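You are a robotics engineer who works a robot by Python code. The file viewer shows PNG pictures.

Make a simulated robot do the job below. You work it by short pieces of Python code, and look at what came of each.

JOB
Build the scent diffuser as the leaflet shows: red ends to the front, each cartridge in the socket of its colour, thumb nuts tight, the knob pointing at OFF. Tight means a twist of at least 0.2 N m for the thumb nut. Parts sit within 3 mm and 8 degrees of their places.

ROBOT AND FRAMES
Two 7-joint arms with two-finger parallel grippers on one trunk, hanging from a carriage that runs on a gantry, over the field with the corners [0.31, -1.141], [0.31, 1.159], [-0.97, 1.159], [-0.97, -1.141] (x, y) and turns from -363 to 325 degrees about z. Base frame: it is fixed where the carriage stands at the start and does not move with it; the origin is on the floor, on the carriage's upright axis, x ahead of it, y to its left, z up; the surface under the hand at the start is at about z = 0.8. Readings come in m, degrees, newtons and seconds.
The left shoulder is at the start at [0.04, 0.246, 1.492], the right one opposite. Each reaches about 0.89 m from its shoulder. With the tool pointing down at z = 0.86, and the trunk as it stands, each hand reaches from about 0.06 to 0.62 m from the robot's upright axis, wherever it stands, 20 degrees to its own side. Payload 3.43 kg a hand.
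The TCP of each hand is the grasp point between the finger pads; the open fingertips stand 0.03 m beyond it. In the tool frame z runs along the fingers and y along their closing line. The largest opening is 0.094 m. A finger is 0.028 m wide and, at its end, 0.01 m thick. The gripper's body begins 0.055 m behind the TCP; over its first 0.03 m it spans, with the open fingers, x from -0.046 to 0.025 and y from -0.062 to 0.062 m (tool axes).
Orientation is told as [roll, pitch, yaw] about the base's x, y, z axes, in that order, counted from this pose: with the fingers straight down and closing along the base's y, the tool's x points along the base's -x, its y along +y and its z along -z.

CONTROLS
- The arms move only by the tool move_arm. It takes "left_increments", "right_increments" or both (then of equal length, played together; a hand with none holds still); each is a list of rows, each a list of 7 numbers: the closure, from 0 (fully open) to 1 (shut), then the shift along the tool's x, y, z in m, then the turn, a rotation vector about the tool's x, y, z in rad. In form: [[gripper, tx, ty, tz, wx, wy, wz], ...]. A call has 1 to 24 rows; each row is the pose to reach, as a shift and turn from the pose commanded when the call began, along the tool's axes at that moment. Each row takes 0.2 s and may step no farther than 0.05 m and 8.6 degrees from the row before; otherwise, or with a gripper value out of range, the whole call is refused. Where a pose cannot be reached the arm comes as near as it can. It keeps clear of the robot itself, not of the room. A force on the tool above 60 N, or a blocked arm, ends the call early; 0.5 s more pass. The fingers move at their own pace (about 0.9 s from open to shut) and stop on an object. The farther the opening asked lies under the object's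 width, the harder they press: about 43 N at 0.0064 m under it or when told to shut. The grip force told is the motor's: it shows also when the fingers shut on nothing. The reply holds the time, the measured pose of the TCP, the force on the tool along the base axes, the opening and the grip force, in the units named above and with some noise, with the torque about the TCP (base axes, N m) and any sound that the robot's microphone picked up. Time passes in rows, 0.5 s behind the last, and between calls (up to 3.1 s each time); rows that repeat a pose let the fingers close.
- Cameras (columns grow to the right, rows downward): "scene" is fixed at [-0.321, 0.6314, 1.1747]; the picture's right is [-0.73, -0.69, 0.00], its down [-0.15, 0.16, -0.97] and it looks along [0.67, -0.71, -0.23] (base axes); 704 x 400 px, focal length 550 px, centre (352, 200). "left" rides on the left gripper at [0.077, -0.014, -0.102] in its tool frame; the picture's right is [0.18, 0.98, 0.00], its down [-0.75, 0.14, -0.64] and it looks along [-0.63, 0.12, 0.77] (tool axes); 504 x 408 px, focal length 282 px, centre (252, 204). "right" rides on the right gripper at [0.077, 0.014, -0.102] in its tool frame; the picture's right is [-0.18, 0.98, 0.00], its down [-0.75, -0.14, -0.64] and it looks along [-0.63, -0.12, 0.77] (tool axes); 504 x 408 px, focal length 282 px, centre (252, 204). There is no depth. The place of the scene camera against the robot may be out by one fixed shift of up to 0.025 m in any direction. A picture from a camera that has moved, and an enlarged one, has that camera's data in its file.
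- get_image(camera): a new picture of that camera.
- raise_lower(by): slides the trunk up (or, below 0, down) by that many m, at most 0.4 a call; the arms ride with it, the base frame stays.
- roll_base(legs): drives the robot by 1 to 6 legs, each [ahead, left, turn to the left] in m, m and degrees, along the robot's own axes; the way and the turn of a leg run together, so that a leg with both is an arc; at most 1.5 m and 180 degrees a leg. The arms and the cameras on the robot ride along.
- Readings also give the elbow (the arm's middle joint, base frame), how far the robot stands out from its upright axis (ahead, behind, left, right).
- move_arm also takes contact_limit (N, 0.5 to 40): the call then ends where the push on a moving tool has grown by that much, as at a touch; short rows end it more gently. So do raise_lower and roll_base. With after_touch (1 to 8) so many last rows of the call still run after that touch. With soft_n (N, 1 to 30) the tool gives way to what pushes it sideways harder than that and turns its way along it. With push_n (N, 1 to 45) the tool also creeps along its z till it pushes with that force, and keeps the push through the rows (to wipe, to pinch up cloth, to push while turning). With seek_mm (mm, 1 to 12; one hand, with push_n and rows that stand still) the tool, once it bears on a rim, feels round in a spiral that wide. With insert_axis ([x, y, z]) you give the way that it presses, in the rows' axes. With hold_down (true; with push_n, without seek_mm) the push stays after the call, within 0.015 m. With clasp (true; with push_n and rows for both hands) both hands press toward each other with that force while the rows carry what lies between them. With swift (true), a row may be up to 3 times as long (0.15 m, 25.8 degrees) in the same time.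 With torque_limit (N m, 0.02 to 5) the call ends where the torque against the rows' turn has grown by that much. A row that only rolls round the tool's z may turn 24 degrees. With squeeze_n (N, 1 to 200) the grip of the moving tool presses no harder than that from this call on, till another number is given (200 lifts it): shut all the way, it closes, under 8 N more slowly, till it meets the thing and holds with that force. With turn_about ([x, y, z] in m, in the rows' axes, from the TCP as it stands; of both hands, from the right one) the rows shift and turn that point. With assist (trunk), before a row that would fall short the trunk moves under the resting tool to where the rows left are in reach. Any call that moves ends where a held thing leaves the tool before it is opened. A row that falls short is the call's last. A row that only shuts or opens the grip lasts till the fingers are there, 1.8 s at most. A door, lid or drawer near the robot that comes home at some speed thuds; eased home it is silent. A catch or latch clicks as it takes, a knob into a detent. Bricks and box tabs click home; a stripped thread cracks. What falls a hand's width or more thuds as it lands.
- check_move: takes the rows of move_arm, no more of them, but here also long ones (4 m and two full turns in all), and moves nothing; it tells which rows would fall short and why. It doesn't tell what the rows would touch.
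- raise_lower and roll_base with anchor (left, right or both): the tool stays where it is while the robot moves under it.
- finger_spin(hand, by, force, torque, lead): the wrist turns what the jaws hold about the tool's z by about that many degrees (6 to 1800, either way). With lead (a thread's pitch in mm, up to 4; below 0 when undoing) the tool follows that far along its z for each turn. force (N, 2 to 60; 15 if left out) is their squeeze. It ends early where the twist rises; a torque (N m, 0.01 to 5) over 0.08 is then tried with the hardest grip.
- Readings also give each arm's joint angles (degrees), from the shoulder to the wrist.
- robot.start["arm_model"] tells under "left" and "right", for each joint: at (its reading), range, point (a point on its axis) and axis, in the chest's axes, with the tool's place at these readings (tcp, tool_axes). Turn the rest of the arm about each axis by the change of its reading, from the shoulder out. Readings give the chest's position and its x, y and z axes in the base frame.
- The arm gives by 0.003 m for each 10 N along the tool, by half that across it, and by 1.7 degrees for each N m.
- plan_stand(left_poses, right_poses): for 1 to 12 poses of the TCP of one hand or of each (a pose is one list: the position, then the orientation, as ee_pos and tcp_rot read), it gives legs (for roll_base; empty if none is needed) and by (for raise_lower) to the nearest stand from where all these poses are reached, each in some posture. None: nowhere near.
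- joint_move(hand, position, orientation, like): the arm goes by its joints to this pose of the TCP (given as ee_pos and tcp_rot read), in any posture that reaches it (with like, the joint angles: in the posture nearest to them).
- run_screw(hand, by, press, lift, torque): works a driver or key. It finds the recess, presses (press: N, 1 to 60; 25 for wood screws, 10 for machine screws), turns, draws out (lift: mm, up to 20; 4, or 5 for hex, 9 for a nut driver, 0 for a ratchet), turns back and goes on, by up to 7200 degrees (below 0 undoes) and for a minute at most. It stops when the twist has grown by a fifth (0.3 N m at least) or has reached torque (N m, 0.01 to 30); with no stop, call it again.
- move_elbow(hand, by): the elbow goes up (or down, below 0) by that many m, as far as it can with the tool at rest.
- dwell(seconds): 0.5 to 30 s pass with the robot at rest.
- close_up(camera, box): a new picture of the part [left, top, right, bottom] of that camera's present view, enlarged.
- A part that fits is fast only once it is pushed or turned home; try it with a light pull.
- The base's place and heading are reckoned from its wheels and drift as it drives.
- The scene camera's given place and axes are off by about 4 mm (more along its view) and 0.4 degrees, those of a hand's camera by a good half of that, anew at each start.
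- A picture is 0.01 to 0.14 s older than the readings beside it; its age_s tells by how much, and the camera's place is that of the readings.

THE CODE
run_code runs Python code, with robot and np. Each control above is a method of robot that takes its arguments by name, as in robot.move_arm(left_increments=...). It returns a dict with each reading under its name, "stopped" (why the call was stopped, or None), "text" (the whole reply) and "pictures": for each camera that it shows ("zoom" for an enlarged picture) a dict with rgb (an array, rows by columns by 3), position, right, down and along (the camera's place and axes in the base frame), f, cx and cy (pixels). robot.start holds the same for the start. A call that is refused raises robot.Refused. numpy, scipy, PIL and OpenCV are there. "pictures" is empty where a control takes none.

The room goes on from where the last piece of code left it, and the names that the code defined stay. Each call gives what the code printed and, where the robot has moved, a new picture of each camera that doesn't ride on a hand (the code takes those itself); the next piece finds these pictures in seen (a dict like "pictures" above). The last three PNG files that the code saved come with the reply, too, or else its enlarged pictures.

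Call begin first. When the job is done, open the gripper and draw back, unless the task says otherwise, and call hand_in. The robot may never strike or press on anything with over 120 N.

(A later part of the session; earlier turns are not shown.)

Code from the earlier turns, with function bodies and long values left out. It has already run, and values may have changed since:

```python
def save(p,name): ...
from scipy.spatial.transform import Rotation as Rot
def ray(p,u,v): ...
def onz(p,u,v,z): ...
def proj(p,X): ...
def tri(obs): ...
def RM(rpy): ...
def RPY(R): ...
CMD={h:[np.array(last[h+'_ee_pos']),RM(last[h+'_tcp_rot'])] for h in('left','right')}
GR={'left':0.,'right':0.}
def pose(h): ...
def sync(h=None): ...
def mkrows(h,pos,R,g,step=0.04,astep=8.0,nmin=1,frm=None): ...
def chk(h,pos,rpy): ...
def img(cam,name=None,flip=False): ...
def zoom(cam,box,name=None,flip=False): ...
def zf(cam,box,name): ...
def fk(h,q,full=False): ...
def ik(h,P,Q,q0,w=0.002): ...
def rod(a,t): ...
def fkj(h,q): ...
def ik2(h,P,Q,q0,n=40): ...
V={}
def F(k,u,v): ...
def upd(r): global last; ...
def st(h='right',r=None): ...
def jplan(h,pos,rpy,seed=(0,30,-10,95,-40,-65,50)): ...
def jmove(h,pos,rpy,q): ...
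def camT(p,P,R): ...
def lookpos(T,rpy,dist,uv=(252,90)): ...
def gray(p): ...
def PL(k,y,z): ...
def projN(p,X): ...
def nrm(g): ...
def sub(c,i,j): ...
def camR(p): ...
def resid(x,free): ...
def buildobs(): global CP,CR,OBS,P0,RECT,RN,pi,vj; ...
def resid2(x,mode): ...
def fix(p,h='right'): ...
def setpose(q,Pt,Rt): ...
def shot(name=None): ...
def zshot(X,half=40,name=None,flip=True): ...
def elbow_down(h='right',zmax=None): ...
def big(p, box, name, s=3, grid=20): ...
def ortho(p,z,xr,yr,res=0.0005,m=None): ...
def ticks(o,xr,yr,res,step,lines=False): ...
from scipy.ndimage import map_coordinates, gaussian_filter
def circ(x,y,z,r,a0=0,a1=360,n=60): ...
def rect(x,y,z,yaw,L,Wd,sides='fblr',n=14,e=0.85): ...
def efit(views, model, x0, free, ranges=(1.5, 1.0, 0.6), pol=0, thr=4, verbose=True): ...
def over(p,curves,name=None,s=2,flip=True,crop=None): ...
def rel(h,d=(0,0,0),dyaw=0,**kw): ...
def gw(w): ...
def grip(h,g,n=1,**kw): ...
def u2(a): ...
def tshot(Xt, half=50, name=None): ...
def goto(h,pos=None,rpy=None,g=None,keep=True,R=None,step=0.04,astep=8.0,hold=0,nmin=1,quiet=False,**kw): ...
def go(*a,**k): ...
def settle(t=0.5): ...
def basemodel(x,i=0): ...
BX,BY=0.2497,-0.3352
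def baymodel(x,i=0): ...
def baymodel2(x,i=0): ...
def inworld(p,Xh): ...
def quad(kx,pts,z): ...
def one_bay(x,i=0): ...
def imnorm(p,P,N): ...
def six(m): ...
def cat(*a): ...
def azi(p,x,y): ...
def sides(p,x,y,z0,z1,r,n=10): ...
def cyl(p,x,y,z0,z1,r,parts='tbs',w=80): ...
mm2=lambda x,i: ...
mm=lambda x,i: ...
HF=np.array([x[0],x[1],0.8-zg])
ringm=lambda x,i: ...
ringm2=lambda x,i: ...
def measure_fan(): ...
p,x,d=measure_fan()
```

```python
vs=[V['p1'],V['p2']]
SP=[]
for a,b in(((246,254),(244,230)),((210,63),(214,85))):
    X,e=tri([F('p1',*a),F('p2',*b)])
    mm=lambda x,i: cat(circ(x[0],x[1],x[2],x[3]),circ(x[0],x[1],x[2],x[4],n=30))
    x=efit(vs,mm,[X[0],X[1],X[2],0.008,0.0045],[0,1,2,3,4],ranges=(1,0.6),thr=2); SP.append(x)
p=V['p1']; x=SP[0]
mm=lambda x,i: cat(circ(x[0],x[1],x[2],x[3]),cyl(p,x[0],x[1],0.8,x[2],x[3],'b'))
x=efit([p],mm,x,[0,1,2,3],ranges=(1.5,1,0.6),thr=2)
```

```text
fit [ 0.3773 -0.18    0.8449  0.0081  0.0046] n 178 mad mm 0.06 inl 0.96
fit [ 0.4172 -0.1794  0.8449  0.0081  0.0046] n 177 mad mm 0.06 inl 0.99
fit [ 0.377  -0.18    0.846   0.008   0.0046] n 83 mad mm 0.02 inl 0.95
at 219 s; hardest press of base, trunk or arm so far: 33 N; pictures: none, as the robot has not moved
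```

```python
def pick(x,y,ztcp,yaw=0,open_w=0.032,zpre=None,sq=20,pitch=0):
    go([x,y,zpre or ztcp+0.03],[0,pitch,yaw],g=gw(open_w),step=0.025,hold=2,quiet=True); sync('right')
    go([x,y,ztcp],[0,pitch,yaw],step=0.008,contact_limit=4,quiet=True)
    grip('right',1.0,squeeze_n=sq)
    return pose('right')[0][2]
def spacer_in_hand(zg,name='b.png'):
    _,p=tshot([0.0,0,-0.04],60); zt=0.8457-zg; zb=0.8-zg
    mm=lambda x,i: cat(circ(x[0],x[1],zt,0.0046,-150,30,24),circ(x[0],x[1],zt,0.008,-60,10,16),circ(x[0],x[1],zt,0.008,165,260,16),circ(x[2],x[3],zb,0.008,110,235,30))
    x=efit([p],mm,[0,-0.0003,0,-0.0003],[0,1,2,3],ranges=(2.5,1.2,0.6),thr=2)
    over(p,[mm(x,0)],name,s=1); return np.array([x[2],x[3],zb]),np.array([x[0],x[1],zt])
zg=pick(0.3772,-0.180,0.863,zpre=0.895)
rel('right',[0,0,0.02],step=0.01,quiet=True)
HS,HT=spacer_in_hand(zg)
POST={'RL':np.array([BX+0.05,BY+0.055]),'RR':np.array([BX+0.05,BY-0.055]),'FL':np.array([BX-0.05,BY+0.065]),'FR':np.array([BX-0.05,BY-0.065])}
go([0.3772,-0.18,1.02],[0,0,0],quiet=True)
t=POST['RL']
go([t[0]-HS[0],t[1]-HS[1],1.022],[0,0,0]); settle(); sync('right')
V['q1']=p=zshot([t[0],t[1],0.92],42)
over(p,[circ(t[0],t[1],0.926,0.0018,n=16),sides(p,t[0],t[1],0.83,0.92,0.003)],'a.png');
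```

```text
r t 223.3 pos [0.3771, -0.1792, 0.8649] rot [0.0, 0.1, -0.1] F [0.2, -0.4, 0.3] T [0.0, 0.03, 0.0] w 0.0148 gf 20.5 q [49, 18, -96, 74, -59, -31, 139] cz 1.4853
fit [-0.0004 -0.0004 -0.0006 -0.0002] n 85 mad mm 0.02 inl 0.98
r t 226.7 pos [0.2991, -0.2794, 1.023] rot [0.1, -0.1, -0.1] F [-0.6, 0.3, -0.2] T [0.01, 0.0, 0.0] w 0.0147 gf 20.6 q [65, 44, -102, 121, -73, -30, 164] cz 1.485
at 227 s; hardest press of base, trunk or arm so far: 33 N; pictures: scene, b.png, a.png
```

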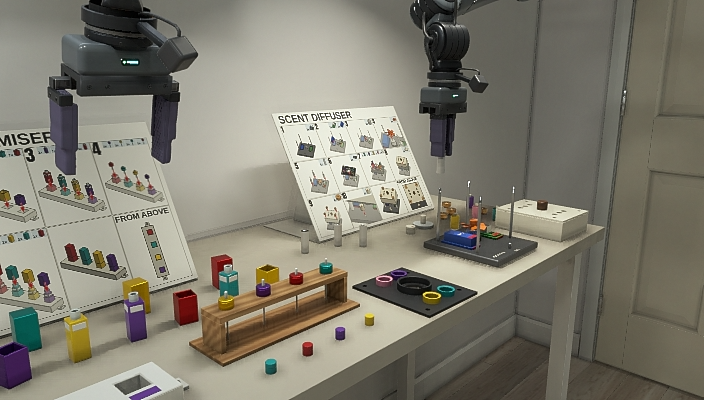

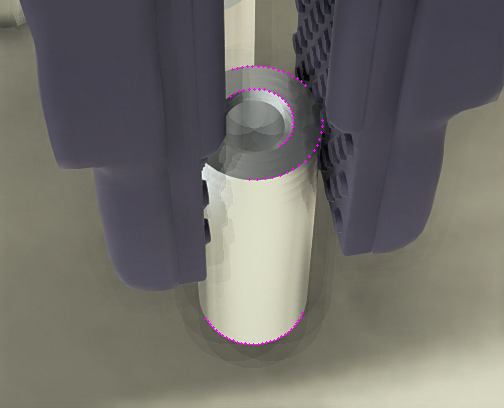

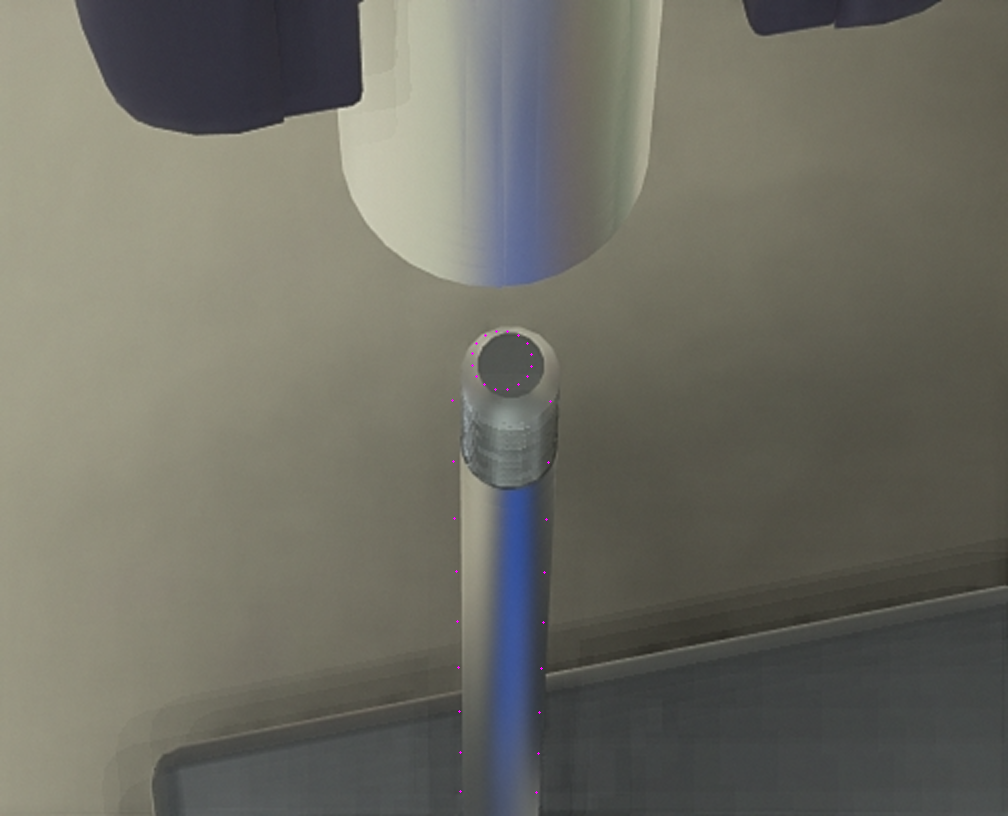

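```python
def coarse(p,model,x0,rng=3.0,st_=0.2,idx=(0,1)):
    im=gaussian_filter(np.asarray(p['rgb']).astype(np.float32),(1.2,1.2,0))
    gy,gx=np.gradient(im,axis=(0,1)); x0=np.array(x0,float)
    P,N=model(x0,0); uv,n=imnorm(p,P,N)
    J=[]
    for k_ in idx:
        x=x0.copy();x[k_]+=1e-3;J.append(projN(p,model(x,0)[0])-uv)
    g=np.arange(-rng,rng+1e-6,st_);A,B=np.meshgrid(g,g,indexing='ij')
    S_=uv[None,None]+A[...,None,None]*J[0]+B[...,None,None]*J[1]
    co=[S_[...,1],S_[...,0]];sc=0
    for c in range(3):
        sc=sc+(map_coordinates(gx[...,c],co,order=1)*n[:,0]+map_coordinates(gy[...,c],co,order=1)*n[:,1])**2
    sc=np.sqrt(np.sqrt(sc)).mean(-1); i,j=np.unravel_index(sc.argmax(),sc.shape)
    x=x0.copy();x[idx[0]]+=g[i]*1e-3;x[idx[1]]+=g[j]*1e-3; return x
ZP=0.926
def tipfit(p,t,name=None):
    mm=lambda x,i: cat(circ(x[0],x[1],ZP,0.002,n=30),sides(p,x[0],x[1],ZP-0.035,ZP-0.013,0.003))
    x=coarse(p,mm,t,3.5); x=efit([p],mm,x,[0,1],ranges=(0.4,0.3),thr=2)
    if name: over(p,[mm(x,0)],name,s=1)
    return x
def spacer_down(t,name='a.png'):
    p=zshot([t[0],t[1],0.92],42); x=tipfit(p,t,name)
    b=inworld(p,HS); d=np.array([x[0],x[1],ZP])-b; print('offset mm',d*1e3,RPY(p['tool'][1]))
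    assert np.hypot(*d[:2])<0.006
    rel('right',[d[0],d[1],d[2]+0.005],step=0.01,quiet=True)
    r=rel('right',[0,0,-0.02],step=0.002,contact_limit=4)
    print('bottom',pose('right')[0][2]+HS[2])
    if r.get('bad'): return
    r=rel('right',[0,0,-0.10],step=0.005,contact_limit=5)
    print('bottom',pose('right')[0][2]+HS[2])
spacer_down(POST['RL'])
zoom('scene',[415,170,525,265],'c.png');
```

```text
fit [ 0.2993 -0.2806] n 50 mad mm 0.05 inl 1.00
offset mm [  0.6383  -1.0444 -31.9013] [ 0.0871 -0.1285 -0.1337]
r t 230.4 pos [0.2997, -0.2802, 0.9755] rot [0.0, -0.1, -0.1] F [0.0, -0.9, 0.5] T [-0.03, 0.02, -0.02] w 0.0147 gf 20.6 q [62, 42, -105, 114, -66, -33, 158] cz 1.4841
bottom 0.9106000000000001
   >> stopped in row 20 (right hand): the force on the tool changed by as much as was asked; the commanded pose now lies on the row's line, as far along as the tool got
  !! stopped/off: e=0.0053 ea=0.0
r t 235.1 pos [0.301, -0.2813, 0.8812] rot [0.0, -0.1, -0.1] F [-0.1, 0.2, 0.5] T [0.0, -0.03, 0.01] w 0.0147 gf 20.3 q [53, 37, -108, 98, -50, -34, 143] cz 1.4855
bottom 0.8163
at 235 s; hardest press of base, trunk or arm so far: 33 N; pictures: scene, a.png, c.png
```

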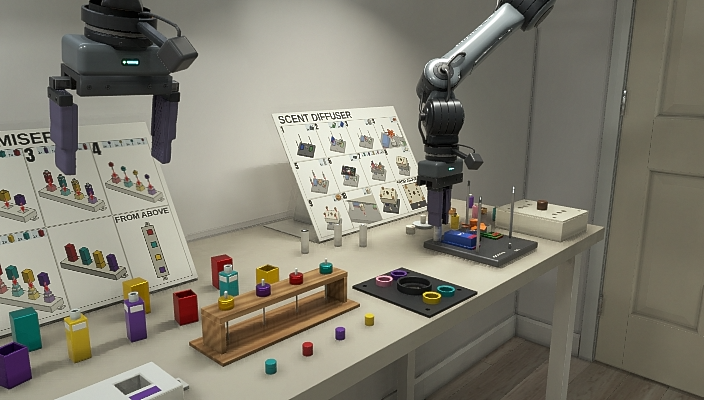

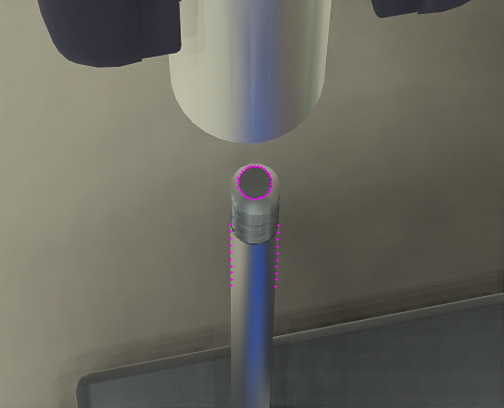

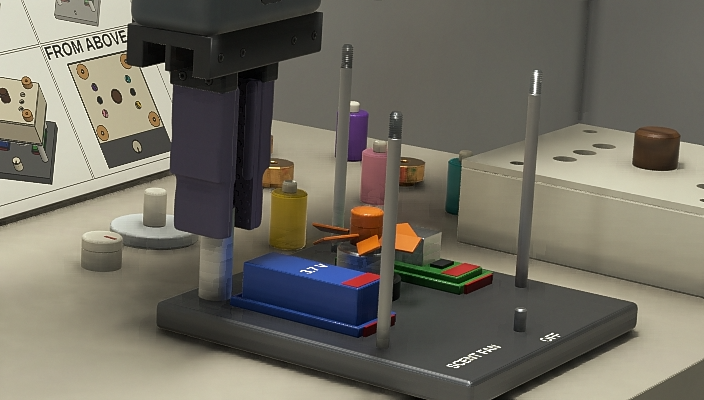

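```python
def release_up(w=0.030,z=0.985):
    grip('right',gw(w))
    rel('right',[0,0,0.02],step=0.01,quiet=True)
    rel('right',[0,0,z-CMD['right'][0][2]],step=0.025,quiet=True)
def find_spacer(x,y,name=None,yaw=0):
    c=np.array([x,y,0])-0.02*u2(yaw)
    go([c[0],c[1],0.96],[0,0,yaw],g=gw(0.05),quiet=True)
    go([c[0],c[1],0.915],[0,0,yaw],hold=2,quiet=True); sync('right')
    p=zshot([x,y,0.835],60)
    mm=lambda x,i: cat(circ(x[0],x[1],0.8457,0.008),circ(x[0],x[1],0.8457,0.0046,n=30))
    x=coarse(p,mm,[x,y],9,0.3); x=efit([p],mm,x,[0,1],ranges=(0.6,0.4),thr=2)
    if name: over(p,[mm(x,0)],name,s=1)
    return x
def hover_post(t,yaw=0):
    P=CMD['right'][0]; go([P[0],P[1],1.02],quiet=True)
    o=Rot.from_euler('z',yaw,degrees=True).apply([HS[0],HS[1],0])
    go([t[0]-o[0],t[1]-o[1],1.022],[0,0,yaw],quiet=True); settle(); sync('right'); st()
release_up()
x=find_spacer(0.4172,-0.1794)
zg=pick(x[0],x[1],0.863,zpre=0.895)
rel('right',[0,0,0.02],step=0.01,quiet=True)
HS,HT=spacer_in_hand(zg)
hover_post(POST['RR'],10)
spacer_down(POST['RR'])
zoom('scene',[415,170,525,265],'c.png');
```

```text
r t 235.9 pos [0.301, -0.2813, 0.8811] rot [0.0, -0.1, -0.1] F [-0.1, -0.7, -0.6] T [-0.02, 0.0, -0.02] w 0.0296 gf 0.0 q [53, 37, -108, 98, -50, -34, 143] cz 1.4855
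fit [ 0.4173 -0.1794] n 88 mad mm 0.03 inl 1.00
r t 246.3 pos [0.417, -0.1787, 0.8623] rot [0.1, -0.3, 0.4] F [-0.1, -0.5, 0.3] T [0.01, 0.0, 0.03] w 0.0142 gf 17.3 q [55, 14, -104, 66, -55, -22, 139] cz 1.4859
fit [-0.0001 -0.0003 -0.0007  0.0001] n 83 mad mm 0.02 inl 0.95
r t 250.8 pos [0.2988, -0.3906, 1.0223] rot [0.1, -0.3, 10.3] F [-0.3, -0.1, 0.7] T [0.01, -0.03, 0.04] w 0.0142 gf 17.1 q [63, 64, -101, 122, -65, -28, 133] cz 1.4865
fit [ 0.2996 -0.3906] n 48 mad mm 0.04 inl 1.00
offset mm [  1.4712  -0.4693 -33.4762] [ 0.0047 -0.2961 10.2762]
r t 254.0 pos [0.3017, -0.3919, 0.9726] rot [0.0, -0.1, 10.4] F [-1.9, 0.9, 0.0] T [0.06, 0.11, -0.02] w 0.0142 gf 16.7 q [59, 61, -104, 114, -57, -29, 126] cz 1.4869
bottom 0.9103000000000001
   >> stopped in row 20 (right hand): the force on the tool changed by as much as was asked; the commanded pose now lies on the row's line, as far along as the tool got
  !! stopped/off: e=0.0051 ea=0.0
r t 258.6 pos [0.3002, -0.3915, 0.8789] rot [0.1, -0.3, 10.3] F [-0.8, -0.4, 0.2] T [0.02, 0.02, 0.0] w 0.0142 gf 16.5 q [51, 53, -108, 99, -42, -29, 117] cz 1.4835
bottom 0.8166000000000001
at 259 s; hardest press of base, trunk or arm so far: 33 N; pictures: scene, b.png, a.png, c.png
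```

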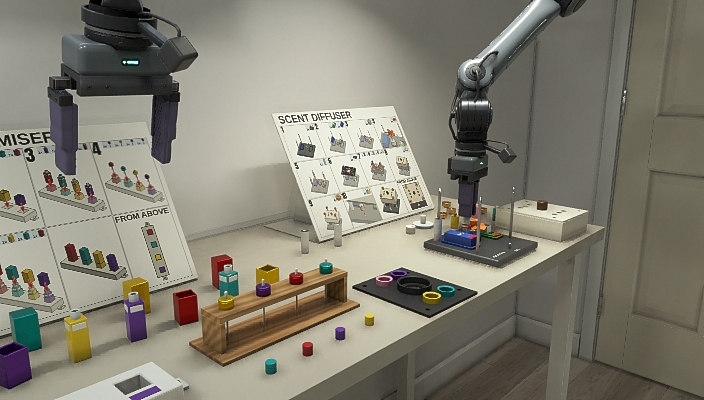

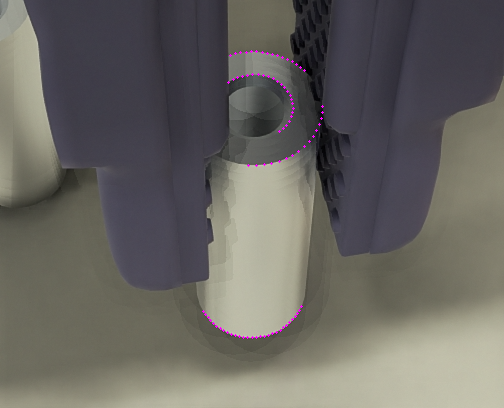

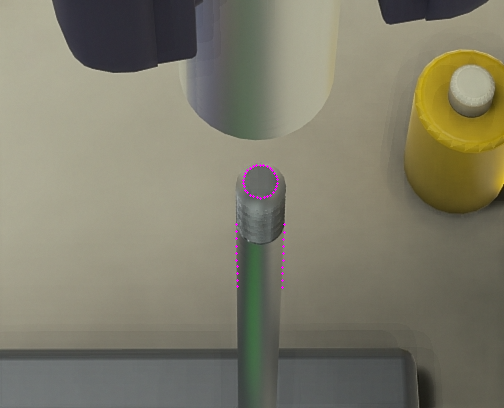

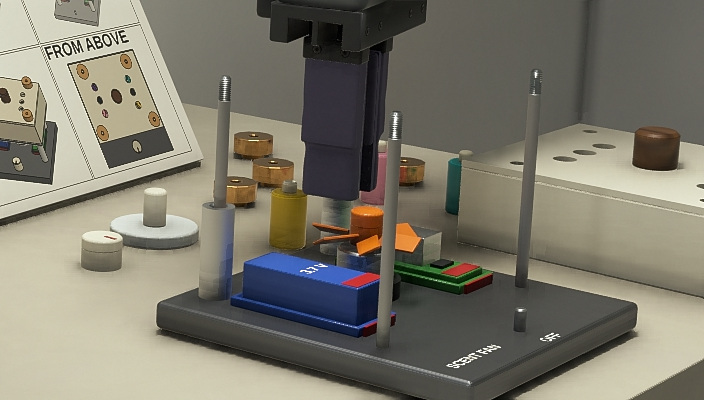

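```python
release_up()
x=find_spacer(0.457,-0.144,'a.png')
zg=pick(x[0],x[1],0.863,zpre=0.895)
rel('right',[0,0,0.02],step=0.01,quiet=True)
HS,HT=spacer_in_hand(zg)
go([0.42,-0.17,1.02],[0,0,10])
chk('right',[0.2,-0.40,1.022],[0,0,20])
chk('right',[0.2,-0.27,1.022],[0,0,30])
```

```text
r t 259.4 pos [0.3002, -0.3916, 0.8789] rot [0.0, -0.3, 10.2] F [0.1, -1.0, -0.4] T [0.02, 0.0, 0.01] w 0.0303 gf 0.0 q [51, 53, -108, 99, -42, -29, 117] cz 1.4836
fit [ 0.457 -0.145] n 88 mad mm 0.02 inl 1.00
r t 270.0 pos [0.4577, -0.1452, 0.8635] rot [0.0, -0.1, -0.1] F [0.2, -0.3, 0.9] T [0.02, 0.0, 0.0] w 0.0143 gf 16.9 q [56, 4, -103, 50, -56, -17, 134] cz 1.4858
fit [-0.0012 -0.0004 -0.0017 -0.0004] n 83 mad mm 0.02 inl 0.96
r t 272.0 pos [0.4203, -0.1695, 1.0196] rot [-0.2, 0.0, 10.0] F [-0.1, -0.4, -0.1] T [-0.02, 0.04, -0.03] w 0.0143 gf 16.5 q [69, 20, -98, 91, -75, -20, 150] cz 1.4848
every row is in reach
every row is in reach
at 272 s; hardest press of base, trunk or arm so far: 33 N; pictures: scene, a.png, b.png
```

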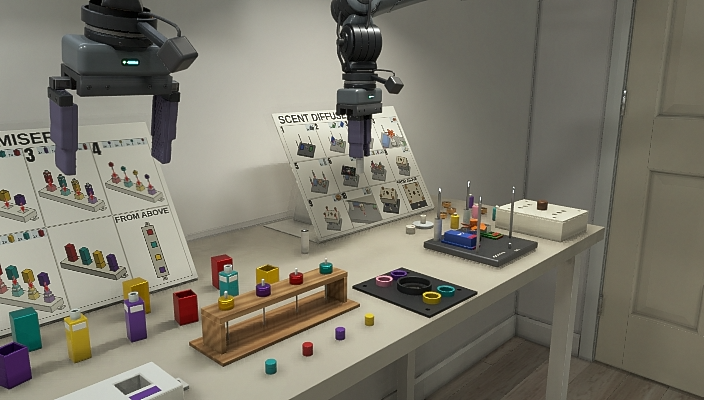

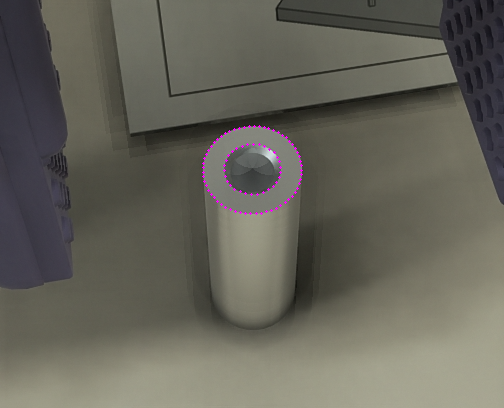

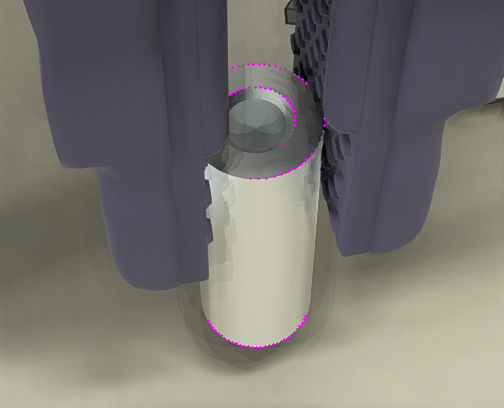

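```python
hover_post(POST['FR'],20)
spacer_down(POST['FR'])
zoom('scene',[415,170,525,265],'c.png');
```

```text
r t 274.8 pos [0.2034, -0.398, 1.0212] rot [-0.2, -0.3, 19.9] F [1.0, 0.2, -1.1] T [0.0, -0.02, -0.01] w 0.0143 gf 17.4 q [63, 72, -113, 134, -57, -38, 122] cz 1.4846
fit [ 0.1995 -0.4024] n 48 mad mm 0.02 inl 1.00
offset mm [ -2.2226  -3.6907 -32.1264] [-0.1601 -0.2961 19.9156]
   >> stopped in row 10 (right hand): the force on the tool changed by as much as was asked; the commanded pose now lies on the row's line, as far along as the tool got
  !! stopped/off: e=0.0030 ea=0.4
r t 278.3 pos [0.2, -0.4029, 0.9766] rot [0.2, -0.3, 19.9] F [0.5, 1.1, 0.5] T [0.11, -0.03, -0.01] w 0.0143 gf 16.8 q [57, 70, -114, 128, -46, -40, 113] cz 1.4847
bottom 0.9131
at 278 s; hardest press of base, trunk or arm so far: 33 N; pictures: scene, a.png, c.png
```

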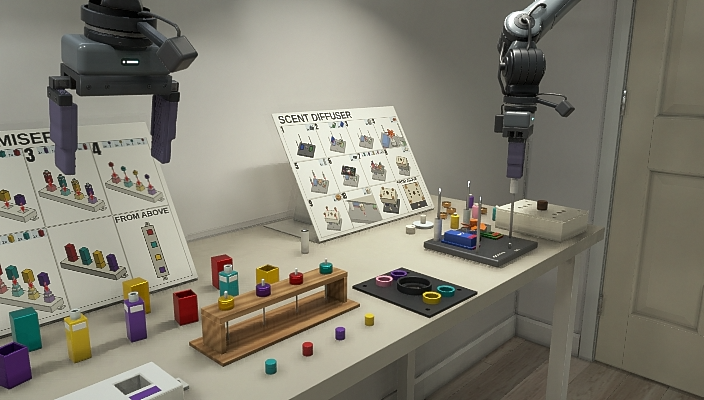

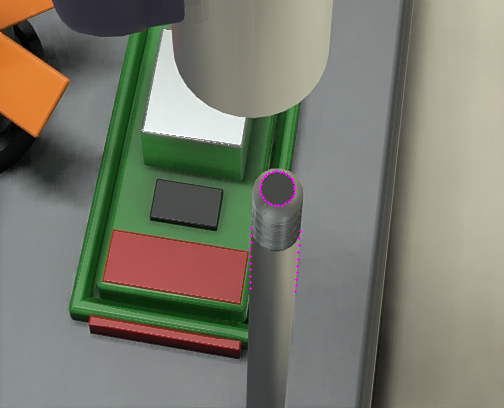

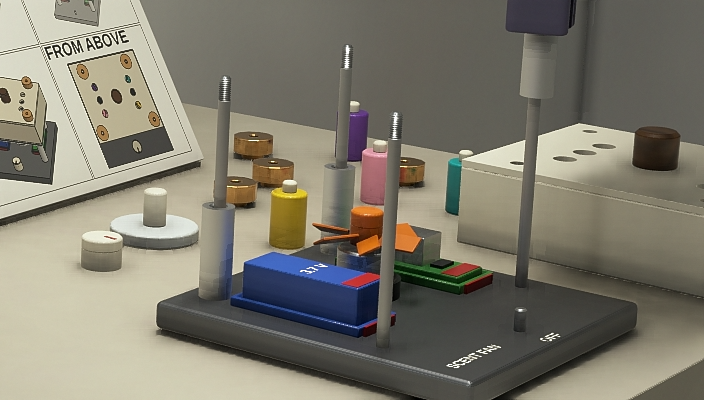

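```python
rel('right',[0,0.0008,0]); settle(); st()
r=rel('right',[0,0,-0.10],step=0.005,contact_limit=5)
print('bottom',pose('right')[0][2]+HS[2])
zoom('scene',[415,170,525,265],'c.png');
```

```text
r t 278.6 pos [0.2, -0.4028, 0.9766] rot [0.0, -0.2, 19.8] F [1.0, 0.8, 0.8] T [0.07, -0.05, 0.0] w 0.0143 gf 16.4 q [57, 70, -114, 128, -46, -40, 114] cz 1.4846
r t 279.1 pos [0.2, -0.4027, 0.9767] rot [-0.1, -0.2, 19.9] F [-0.1, 0.5, 0.9] T [0.03, -0.01, -0.01] w 0.0143 gf 16.4 q [57, 70, -114, 128, -47, -40, 114] cz 1.4846
   >> stopped in row 20 (right hand): the force on the tool changed by as much as was asked; the commanded pose now lies on the row's line, as far along as the tool got
  !! stopped/off: e=0.0026 ea=0.2
r t 283.9 pos [0.2, -0.402, 0.8792] rot [0.0, -0.2, 19.9] F [1.3, 2.1, 0.7] T [0.02, -0.04, -0.01] w 0.0143 gf 16.6 q [48, 60, -117, 110, -30, -37, 104] cz 1.4851
bottom 0.8157
at 284 s; hardest press of base, trunk or arm so far: 33 N; pictures: scene, c.png
```

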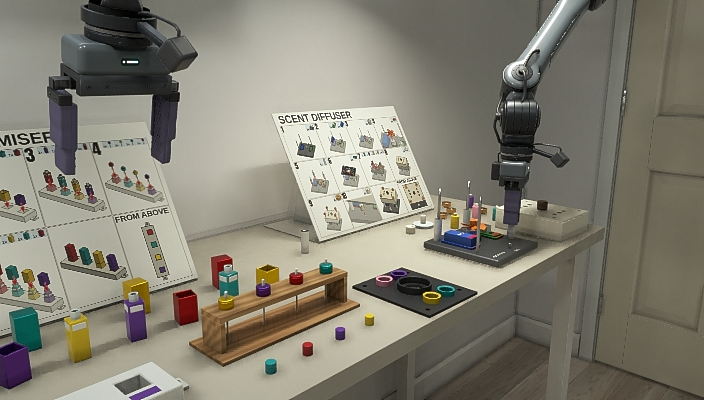

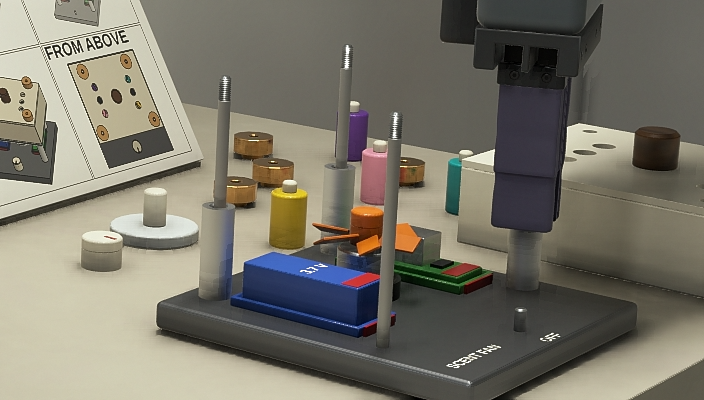

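```python
release_up()
x=find_spacer(0.473,-0.066,'a.png',yaw=20)
chk('right',[x[0],x[1],0.863],[0,0,20])
```

```text
r t 284.7 pos [0.2002, -0.4034, 0.8796] rot [-0.1, -0.2, 19.8] F [-0.5, -0.3, -0.7] T [0.03, -0.01, 0.01] w 0.0303 gf 0.0 q [48, 60, -117, 110, -30, -37, 104] cz 1.4851
fit [ 0.4715 -0.0667] n 87 mad mm 0.02 inl 0.99
every row is in reach
at 290 s; hardest press of base, trunk or arm so far: 33 N; pictures: scene, a.png
```

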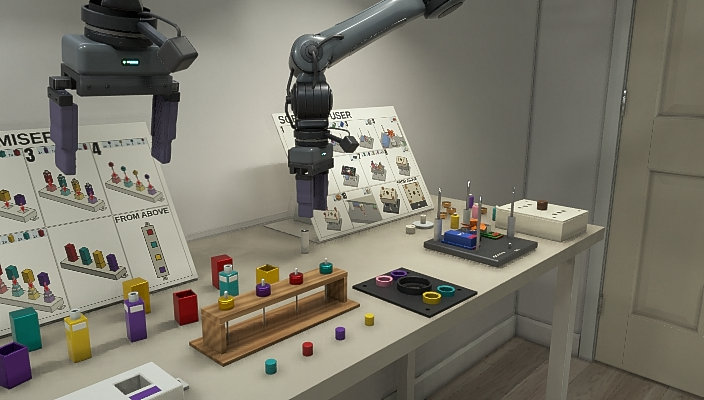

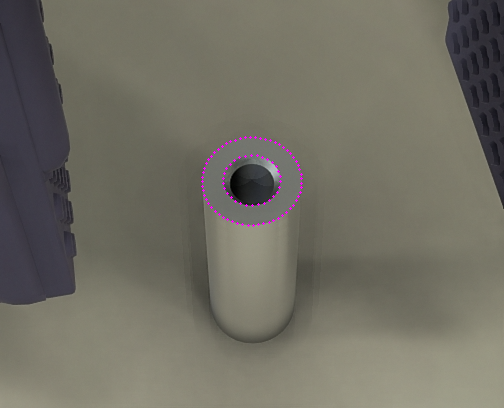

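```python
zg=pick(x[0],x[1],0.863,zpre=0.895,yaw=20)
rel('right',[0,0,0.02],step=0.01,quiet=True)
HS,HT=spacer_in_hand(zg)
go([0.44,-0.09,0.96],[0,0,20],quiet=True)
go([0.36,-0.16,1.02],[0,0,25],quiet=True)
POST['FR']=np.array([BX-0.05,BY-0.067]);POST['FL']=np.array([BX-0.05,BY+0.067])
hover_post(POST['FL'],35)
spacer_down(POST['FL'])
zoom('scene',[415,170,525,265],'c.png');
```

```text
r t 295.4 pos [0.4692, -0.0663, 0.8616] rot [0.1, -0.1, 19.9] F [0.7, 0.4, 0.4] T [-0.02, 0.04, 0.01] w 0.0146 gf 21.7 q [54, -18, -110, 19, -55, -5, 111] cz 1.4842
fit [ 0.0016 -0.0003  0.0012 -0.    ] n 82 mad mm 0.01 inl 0.98
r t 301.0 pos [0.199, -0.2664, 1.0201] rot [0.1, 0.0, 35.0] F [0.2, 0.5, -0.5] T [0.01, 0.02, 0.0] w 0.0145 gf 21.2 q [68, 38, -117, 133, -71, -40, 148] cz 1.4831
fit [ 0.1999 -0.2702] n 49 mad mm 0.04 inl 1.00
offset mm [  0.809   -4.6177 -32.7856] [ 0.0946  0.0532 35.003 ]
r t 304.3 pos [0.1972, -0.273, 0.9718] rot [0.5, 0.1, 35.0] F [-1.2, 0.7, 0.5] T [0.1, 0.07, -0.01] w 0.014 gf 19.5 q [63, 40, -120, 125, -60, -43, 134] cz 1.4835
bottom 0.9102
   >> stopped in row 15 (right hand): the force on the tool changed by as much as was asked; the commanded pose now lies on the row's line, as far along as the tool got
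  !! stopped/off: e=0.0354 ea=0.3
r t 307.8 pos [0.1983, -0.2725, 0.9077] rot [0.3, 0.2, 35.1] F [-1.4, 3.6, -1.3] T [0.03, 0.07, -0.01] w 0.014 gf 19.7 q [56, 38, -122, 114, -47, -44, 121] cz 1.4835
bottom 0.8461
at 308 s; hardest press of base, trunk or arm so far: 33 N; pictures: scene, b.png, a.png, c.png
```

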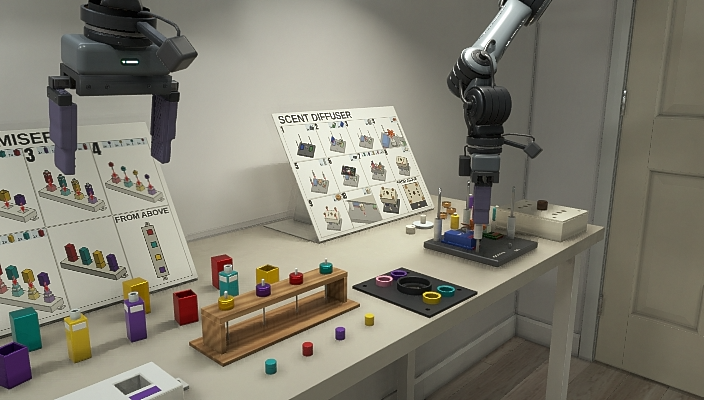

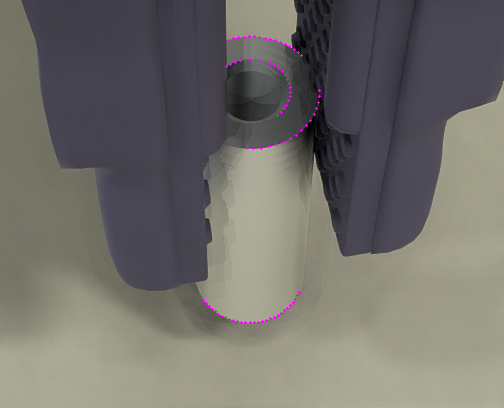

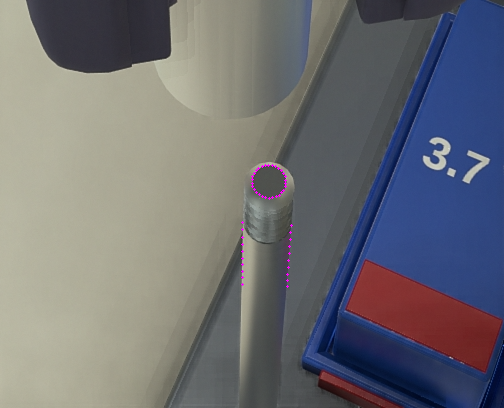

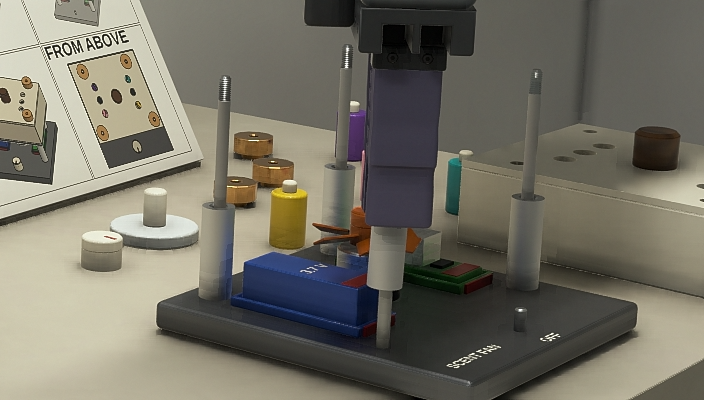

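```python
rel('right',[-0.0004,0.0015,0],hold=2)
r=rel('right',[0,0,-0.035],step=0.004,contact_limit=5)
print('bottom',pose('right')[0][2]+HS[2])
if pose('right')[0][2]+HS[2]<0.8185:
    release_up()
zoom('scene',[415,170,545,275],'c.png');
```

```text
r t 308.4 pos [0.1992, -0.2718, 0.9072] rot [0.2, 0.2, 35.0] F [-0.2, 1.4, -1.3] T [-0.04, 0.04, 0.02] w 0.014 gf 19.1 q [56, 37, -122, 114, -48, -44, 122] cz 1.4835
   >> stopped in row 9 (right hand): the force on the tool changed by as much as was asked; the commanded pose now lies on the row's line, as far along as the tool got
  !! stopped/off: e=0.0049 ea=0.2
r t 310.8 pos [0.1973, -0.2714, 0.8775] rot [0.2, 0.1, 35.0] F [0.2, -0.8, -0.1] T [-0.02, -0.03, 0.03] w 0.014 gf 19.2 q [53, 36, -122, 108, -42, -43, 117] cz 1.4835
bottom 0.8159
r t 311.6 pos [0.1973, -0.2714, 0.8774] rot [0.2, 0.1, 35.0] F [0.8, -0.4, 0.0] T [0.01, 0.04, -0.02] w 0.0302 gf 0.0 q [53, 36, -122, 108, -42, -43, 117] cz 1.4835
at 314 s; hardest press of base, trunk or arm so far: 33 N; pictures: scene, c.png
```

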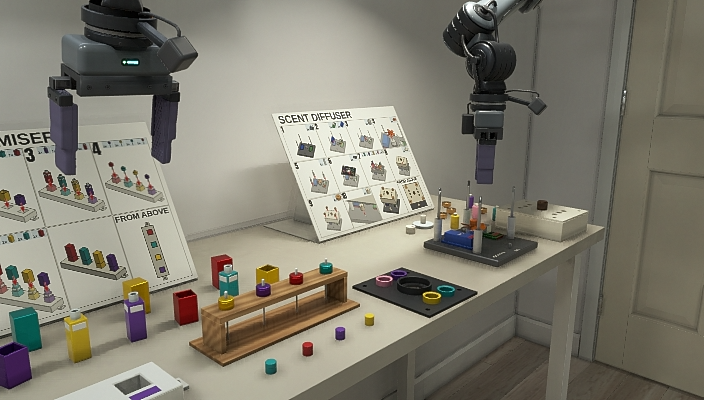

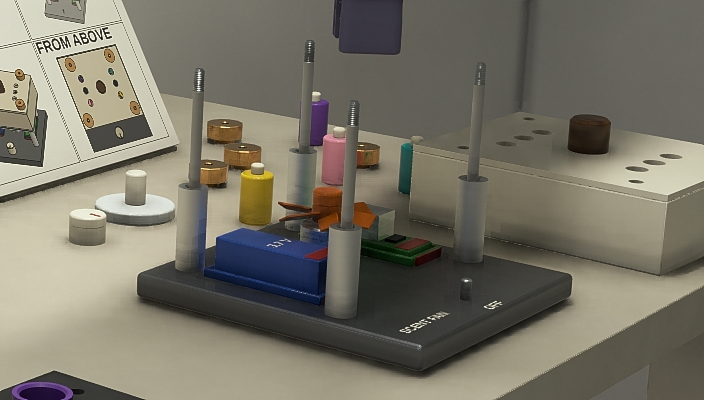

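```python
def settle(n=3):
    return upd(robot.move_arm(right_increments=[[GR['right'],0,0,0,0,0,0]]*n))
go([0.24,-0.2,0.99],[0,0,100],g=0.0,quiet=True)
go([0.25,-0.075,0.98],[0,0,180]); settle(); st(); sync('right')
V['d1']=shot('a.png')
V['d1z']=zshot([0.195,-0.058,0.805],125,'b.png')
```

```text
r t 318.3 pos [0.2503, -0.0749, 0.9806] rot [0.2, 0.1, -180.0] F [0.8, -0.8, -1.0] T [-0.01, 0.02, 0.02] w 0.0939 gf 0.0 q [75, -3, -124, 103, -61, -22, 15] cz 1.4846
r t 318.9 pos [0.2499, -0.0746, 0.9807] rot [0.1, 0.1, 180.0] F [0.8, 0.0, 0.5] T [0.01, 0.0, 0.02] w 0.0939 gf 0.1 q [75, -3, -124, 103, -61, -22, 15] cz 1.4846
at 319 s; hardest press of base, trunk or arm so far: 33 N; pictures: scene, a.png, b.png
```

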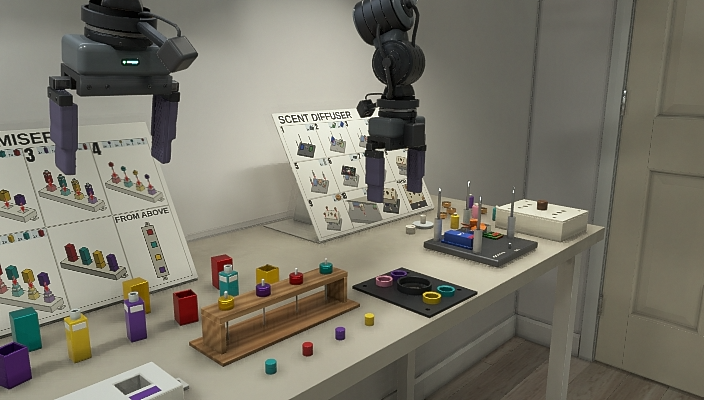

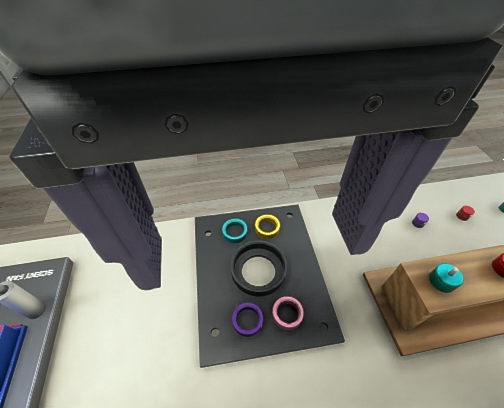

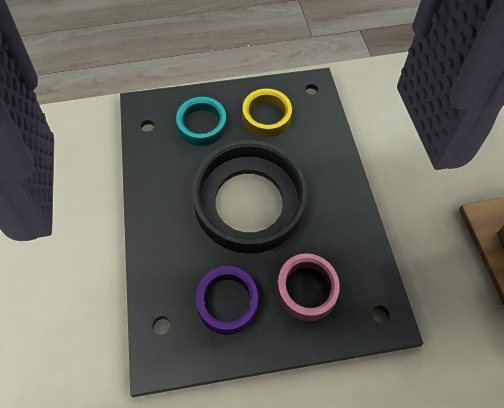

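```python
go([0.215,-0.07,0.93],[0,0,180],step=0.02); settle(); st()
V['d2z']=zshot([0.195,-0.058,0.805],150,'b.png')
for z in(0.803,0.804):
    print('holes',[onz(*F('d1z',*q),z)[:2] for q in((147,126),(311,90),(161,326),(380,314))])
print('corners',[onz(*F('d1z',*q),0.804)[:2] for q in((121,93),(329,68),(131,394),(423,344))])
print('rings',[onz(*F('d1z',*q),0.812)[:2] for q in((201,117),(267,109),(227,296),(309,284))],onz(*F('d1z',250,193),0.816))
```

```text
r t 320.2 pos [0.2158, -0.0708, 0.93] rot [0.1, 0.1, 179.9] F [-0.7, -0.3, 0.2] T [0.0, 0.03, 0.01] w 0.0939 gf 0.0 q [67, -5, -127, 98, -58, -27, 13] cz 1.4844
r t 320.9 pos [0.2155, -0.0707, 0.9297] rot [0.1, 0.1, 180.0] F [-0.4, 1.3, -1.3] T [0.01, 0.0, -0.03] w 0.0939 gf 0.1 q [67, -6, -127, 98, -58, -27, 13] cz 1.4844
holes [array([ 0.1356, -0.1074]), array([ 0.1275, -0.0068]), array([ 0.2466, -0.1099]), array([ 0.2596, -0.0095])]
holes [array([ 0.1363, -0.1073]), array([ 0.1282, -0.0071]), array([ 0.2469, -0.1099]), array([ 0.2598, -0.0098])]
corners [array([ 0.1095, -0.1209]), array([0.1135, 0.0086]), array([ 0.2718, -0.1251]), array([0.2755, 0.0048])]
rings [array([ 0.1413, -0.076 ]), array([ 0.1427, -0.0379]), array([ 0.2417, -0.0782]), array([ 0.2432, -0.0399])] [ 0.1949 -0.0583  0.816 ]
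at 321 s; hardest press of base, trunk or arm so far: 33 N; pictures: scene, b.png
```

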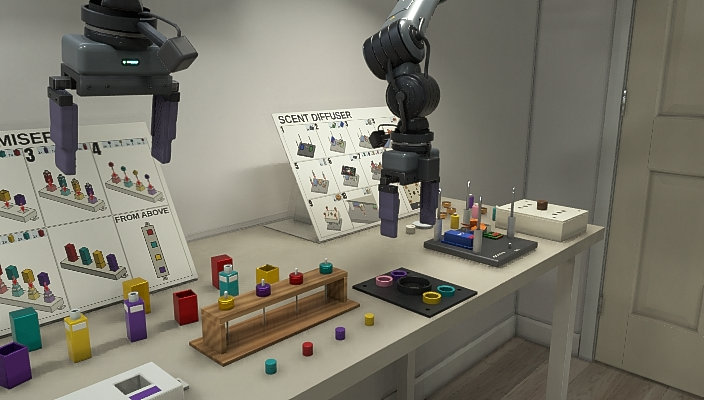

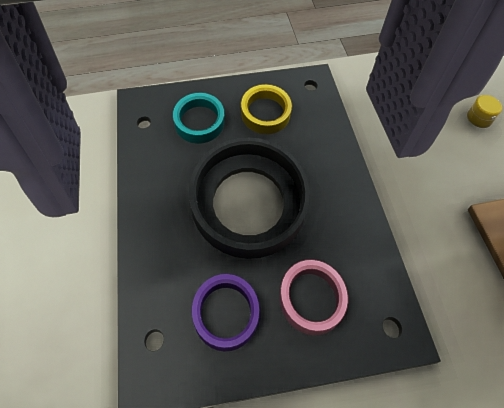

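```python
def loc(x,y,yaw,a,b): q=np.array([x,y,0])+a*u2(yaw)+b*u2(yaw+90); return q[0],q[1]
vs=[V['d1z'],V['d2z']]
def deckm(x,i):
    p=vs[i]; X,Y,yaw,zt,zs,zb,rs,rb,sx,sy,hx,hr,hf,rh,L,Wd=x
    out=[rect(X,Y,zt,yaw,L,Wd,'fbr')]
    for a in(1,-1):
        for b in(1,-1):
            cx,cy=loc(X,Y,yaw,a*sx,b*sy); az=azi(p,cx,cy)
            out+=[circ(cx,cy,zs,rs,az-80,az+80,16),circ(cx,cy,zt,rs,az+110,az+250,12)]
            cx,cy=loc(X,Y,yaw,a*hx,b*(hr if a>0 else hf)); az=azi(p,cx,cy)
            out+=[circ(cx,cy,zt,rh,az+95,az+265,12)]
    az=azi(p,X,Y); out+=[circ(X,Y,zb,rb,az-85,az+85,30),circ(X,Y,zt,rb,az+110,az+250,20)]
    return cat(*out)
x0=[0.1926,-0.0581,-91.6,0.804,0.812,0.816,0.015,0.029,0.019,0.0503,0.05,0.0553,0.066,0.004,0.13,0.162]
DK=efit(vs,deckm,x0,range(16),ranges=(2,1.5,1,0.6),thr=2)
over(vs[1],[deckm(DK,1)],'a.png');
```

```text
fit [  0.1941  -0.0588 -91.3663   0.8075   0.8171   0.8127   0.0137   0.0286   0.0188   0.0496   0.0495   0.0545   0.0654   0.0039   0.1288   0.1602] n 454 mad mm 0.11 inl 0.87
at 321 s; hardest press of base, trunk or arm so far: 33 N; pictures: a.png
```

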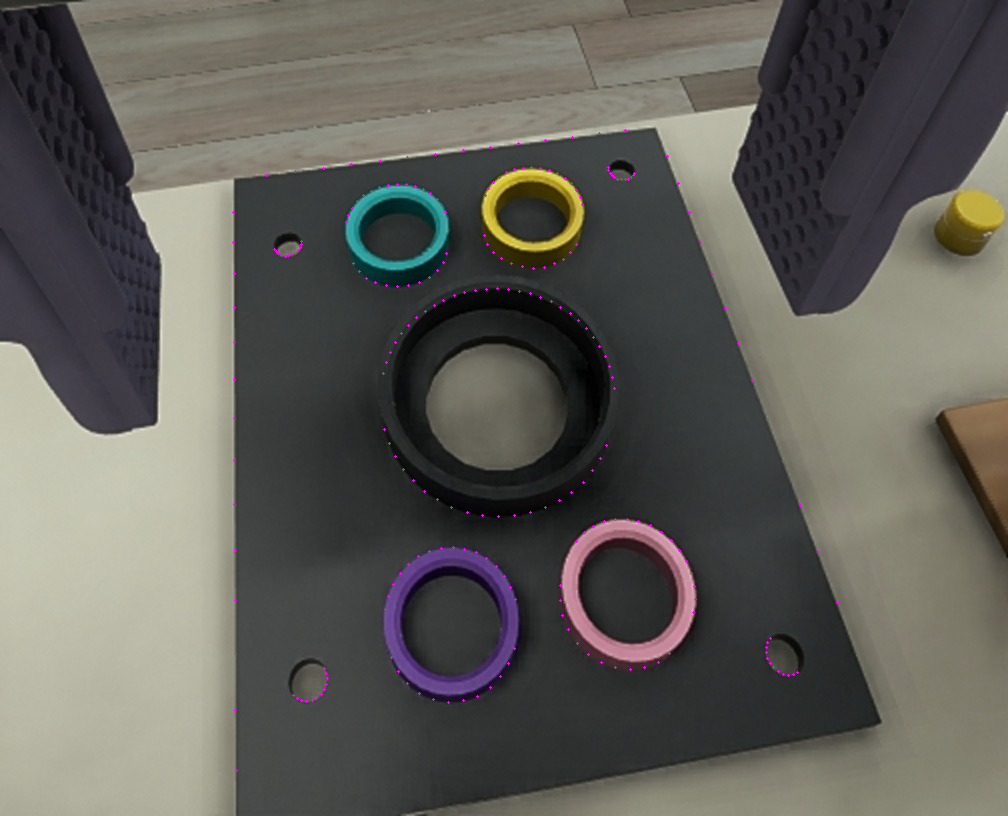

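```python
VV=[V['d1z'],V['d2z']]; DKS=[]
for p in VV:
    vs=[p]
    x0=[0.1932,-0.0585,-91.4,0.805,0.8146,0.8185,0.0139,0.029,0.019,0.0501,0.05,0.055,0.066,0.004,0.13,0.162]
    x=efit(vs,deckm,x0,[0,1,2,3,4,5,6,7,8,9,11,12,13,14,15],ranges=(1.2,0.8,0.6),thr=1.5); DKS.append(x)
over(p,[deckm(x,0)],'a.png');
zoom('scene',[345,255,485,325],'b.png');
```

```text
fit [  0.1929  -0.0585 -91.3336   0.8055   0.8148   0.8175   0.0139   0.0289   0.019    0.05     0.05     0.055    0.0661   0.004    0.1299   0.1614] n 236 mad mm 0.06 inl 0.96
fit [  0.1931  -0.0586 -91.3824   0.8053   0.8147   0.8173   0.0139   0.0289   0.019    0.05     0.05     0.055    0.0661   0.0039   0.1299   0.1615] n 226 mad mm 0.06 inl 0.93
at 321 s; hardest press of base, trunk or arm so far: 33 N; pictures: a.png, b.png
```

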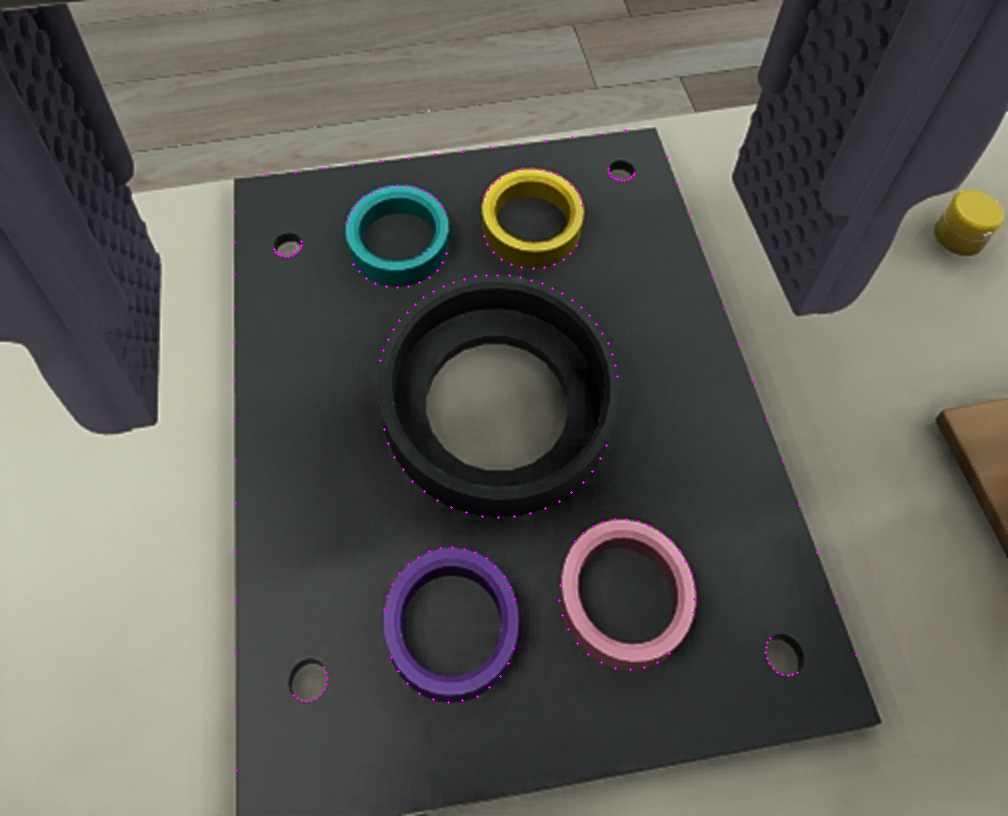

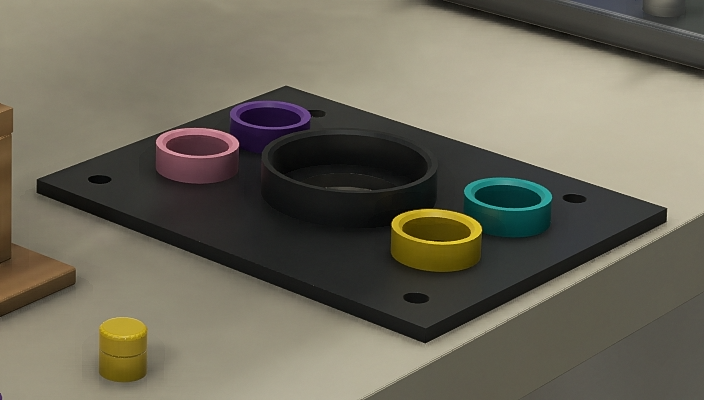

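```python
go([0.193,-0.0585,0.865],[0,0,178.65],g=gw(0.074),step=0.02,hold=3); sync('right')
r=goto('right',[0.193,-0.0585,0.832],[0,0,178.65],step=0.003,contact_limit=3)
rel('right',[0,0,0.0012])
p=zshot([0.193,-0.0585,0.81],150); vs=[p]
DK=DKS[1].copy()
x=efit(vs,deckm,DK,[0,1,2],ranges=(2,1.2,0.6),thr=1.5); print(p['tool'][0],RPY(p['tool'][1]))
over(p,[deckm(x,0)],'a.png');
```

```text
r t 322.4 pos [0.1929, -0.0601, 0.8659] rot [0.0, 0.1, 178.8] F [0.3, -1.0, 0.5] T [0.02, 0.01, -0.01] w 0.0743 gf 0.1 q [55, -5, -126, 85, -55, -33, 3] cz 1.4865
   >> stopped in row 12 (right hand): the force on the tool changed by as much as was asked; the commanded pose now lies on the row's line, as far along as the tool got
  !! stopped/off: e=0.0030 ea=0.2
r t 325.4 pos [0.1923, -0.0575, 0.8347] rot [0.0, 0.1, 178.8] F [-0.4, 0.3, 0.8] T [0.01, 0.01, 0.01] w 0.0743 gf 0.1 q [50, -5, -126, 78, -52, -33, -4] cz 1.4837
r t 326.0 pos [0.1923, -0.0578, 0.8357] rot [0.0, 0.1, 178.8] F [-0.3, 0.2, 0.2] T [0.0, -0.01, -0.01] w 0.0743 gf 0.2 q [50, -5, -125, 79, -52, -33, -4] cz 1.4837
fit [  0.1922  -0.0578 -91.3957   0.8053   0.8147   0.8173   0.0139   0.0289   0.019    0.05     0.05     0.055    0.0661   0.0039   0.1299   0.1615] n 177 mad mm 0.08 inl 0.91
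[ 0.1922 -0.0565  0.8363] [  0.0214   0.0919 178.8191]
at 326 s; hardest press of base, trunk or arm so far: 33 N; pictures: scene, a.png
```

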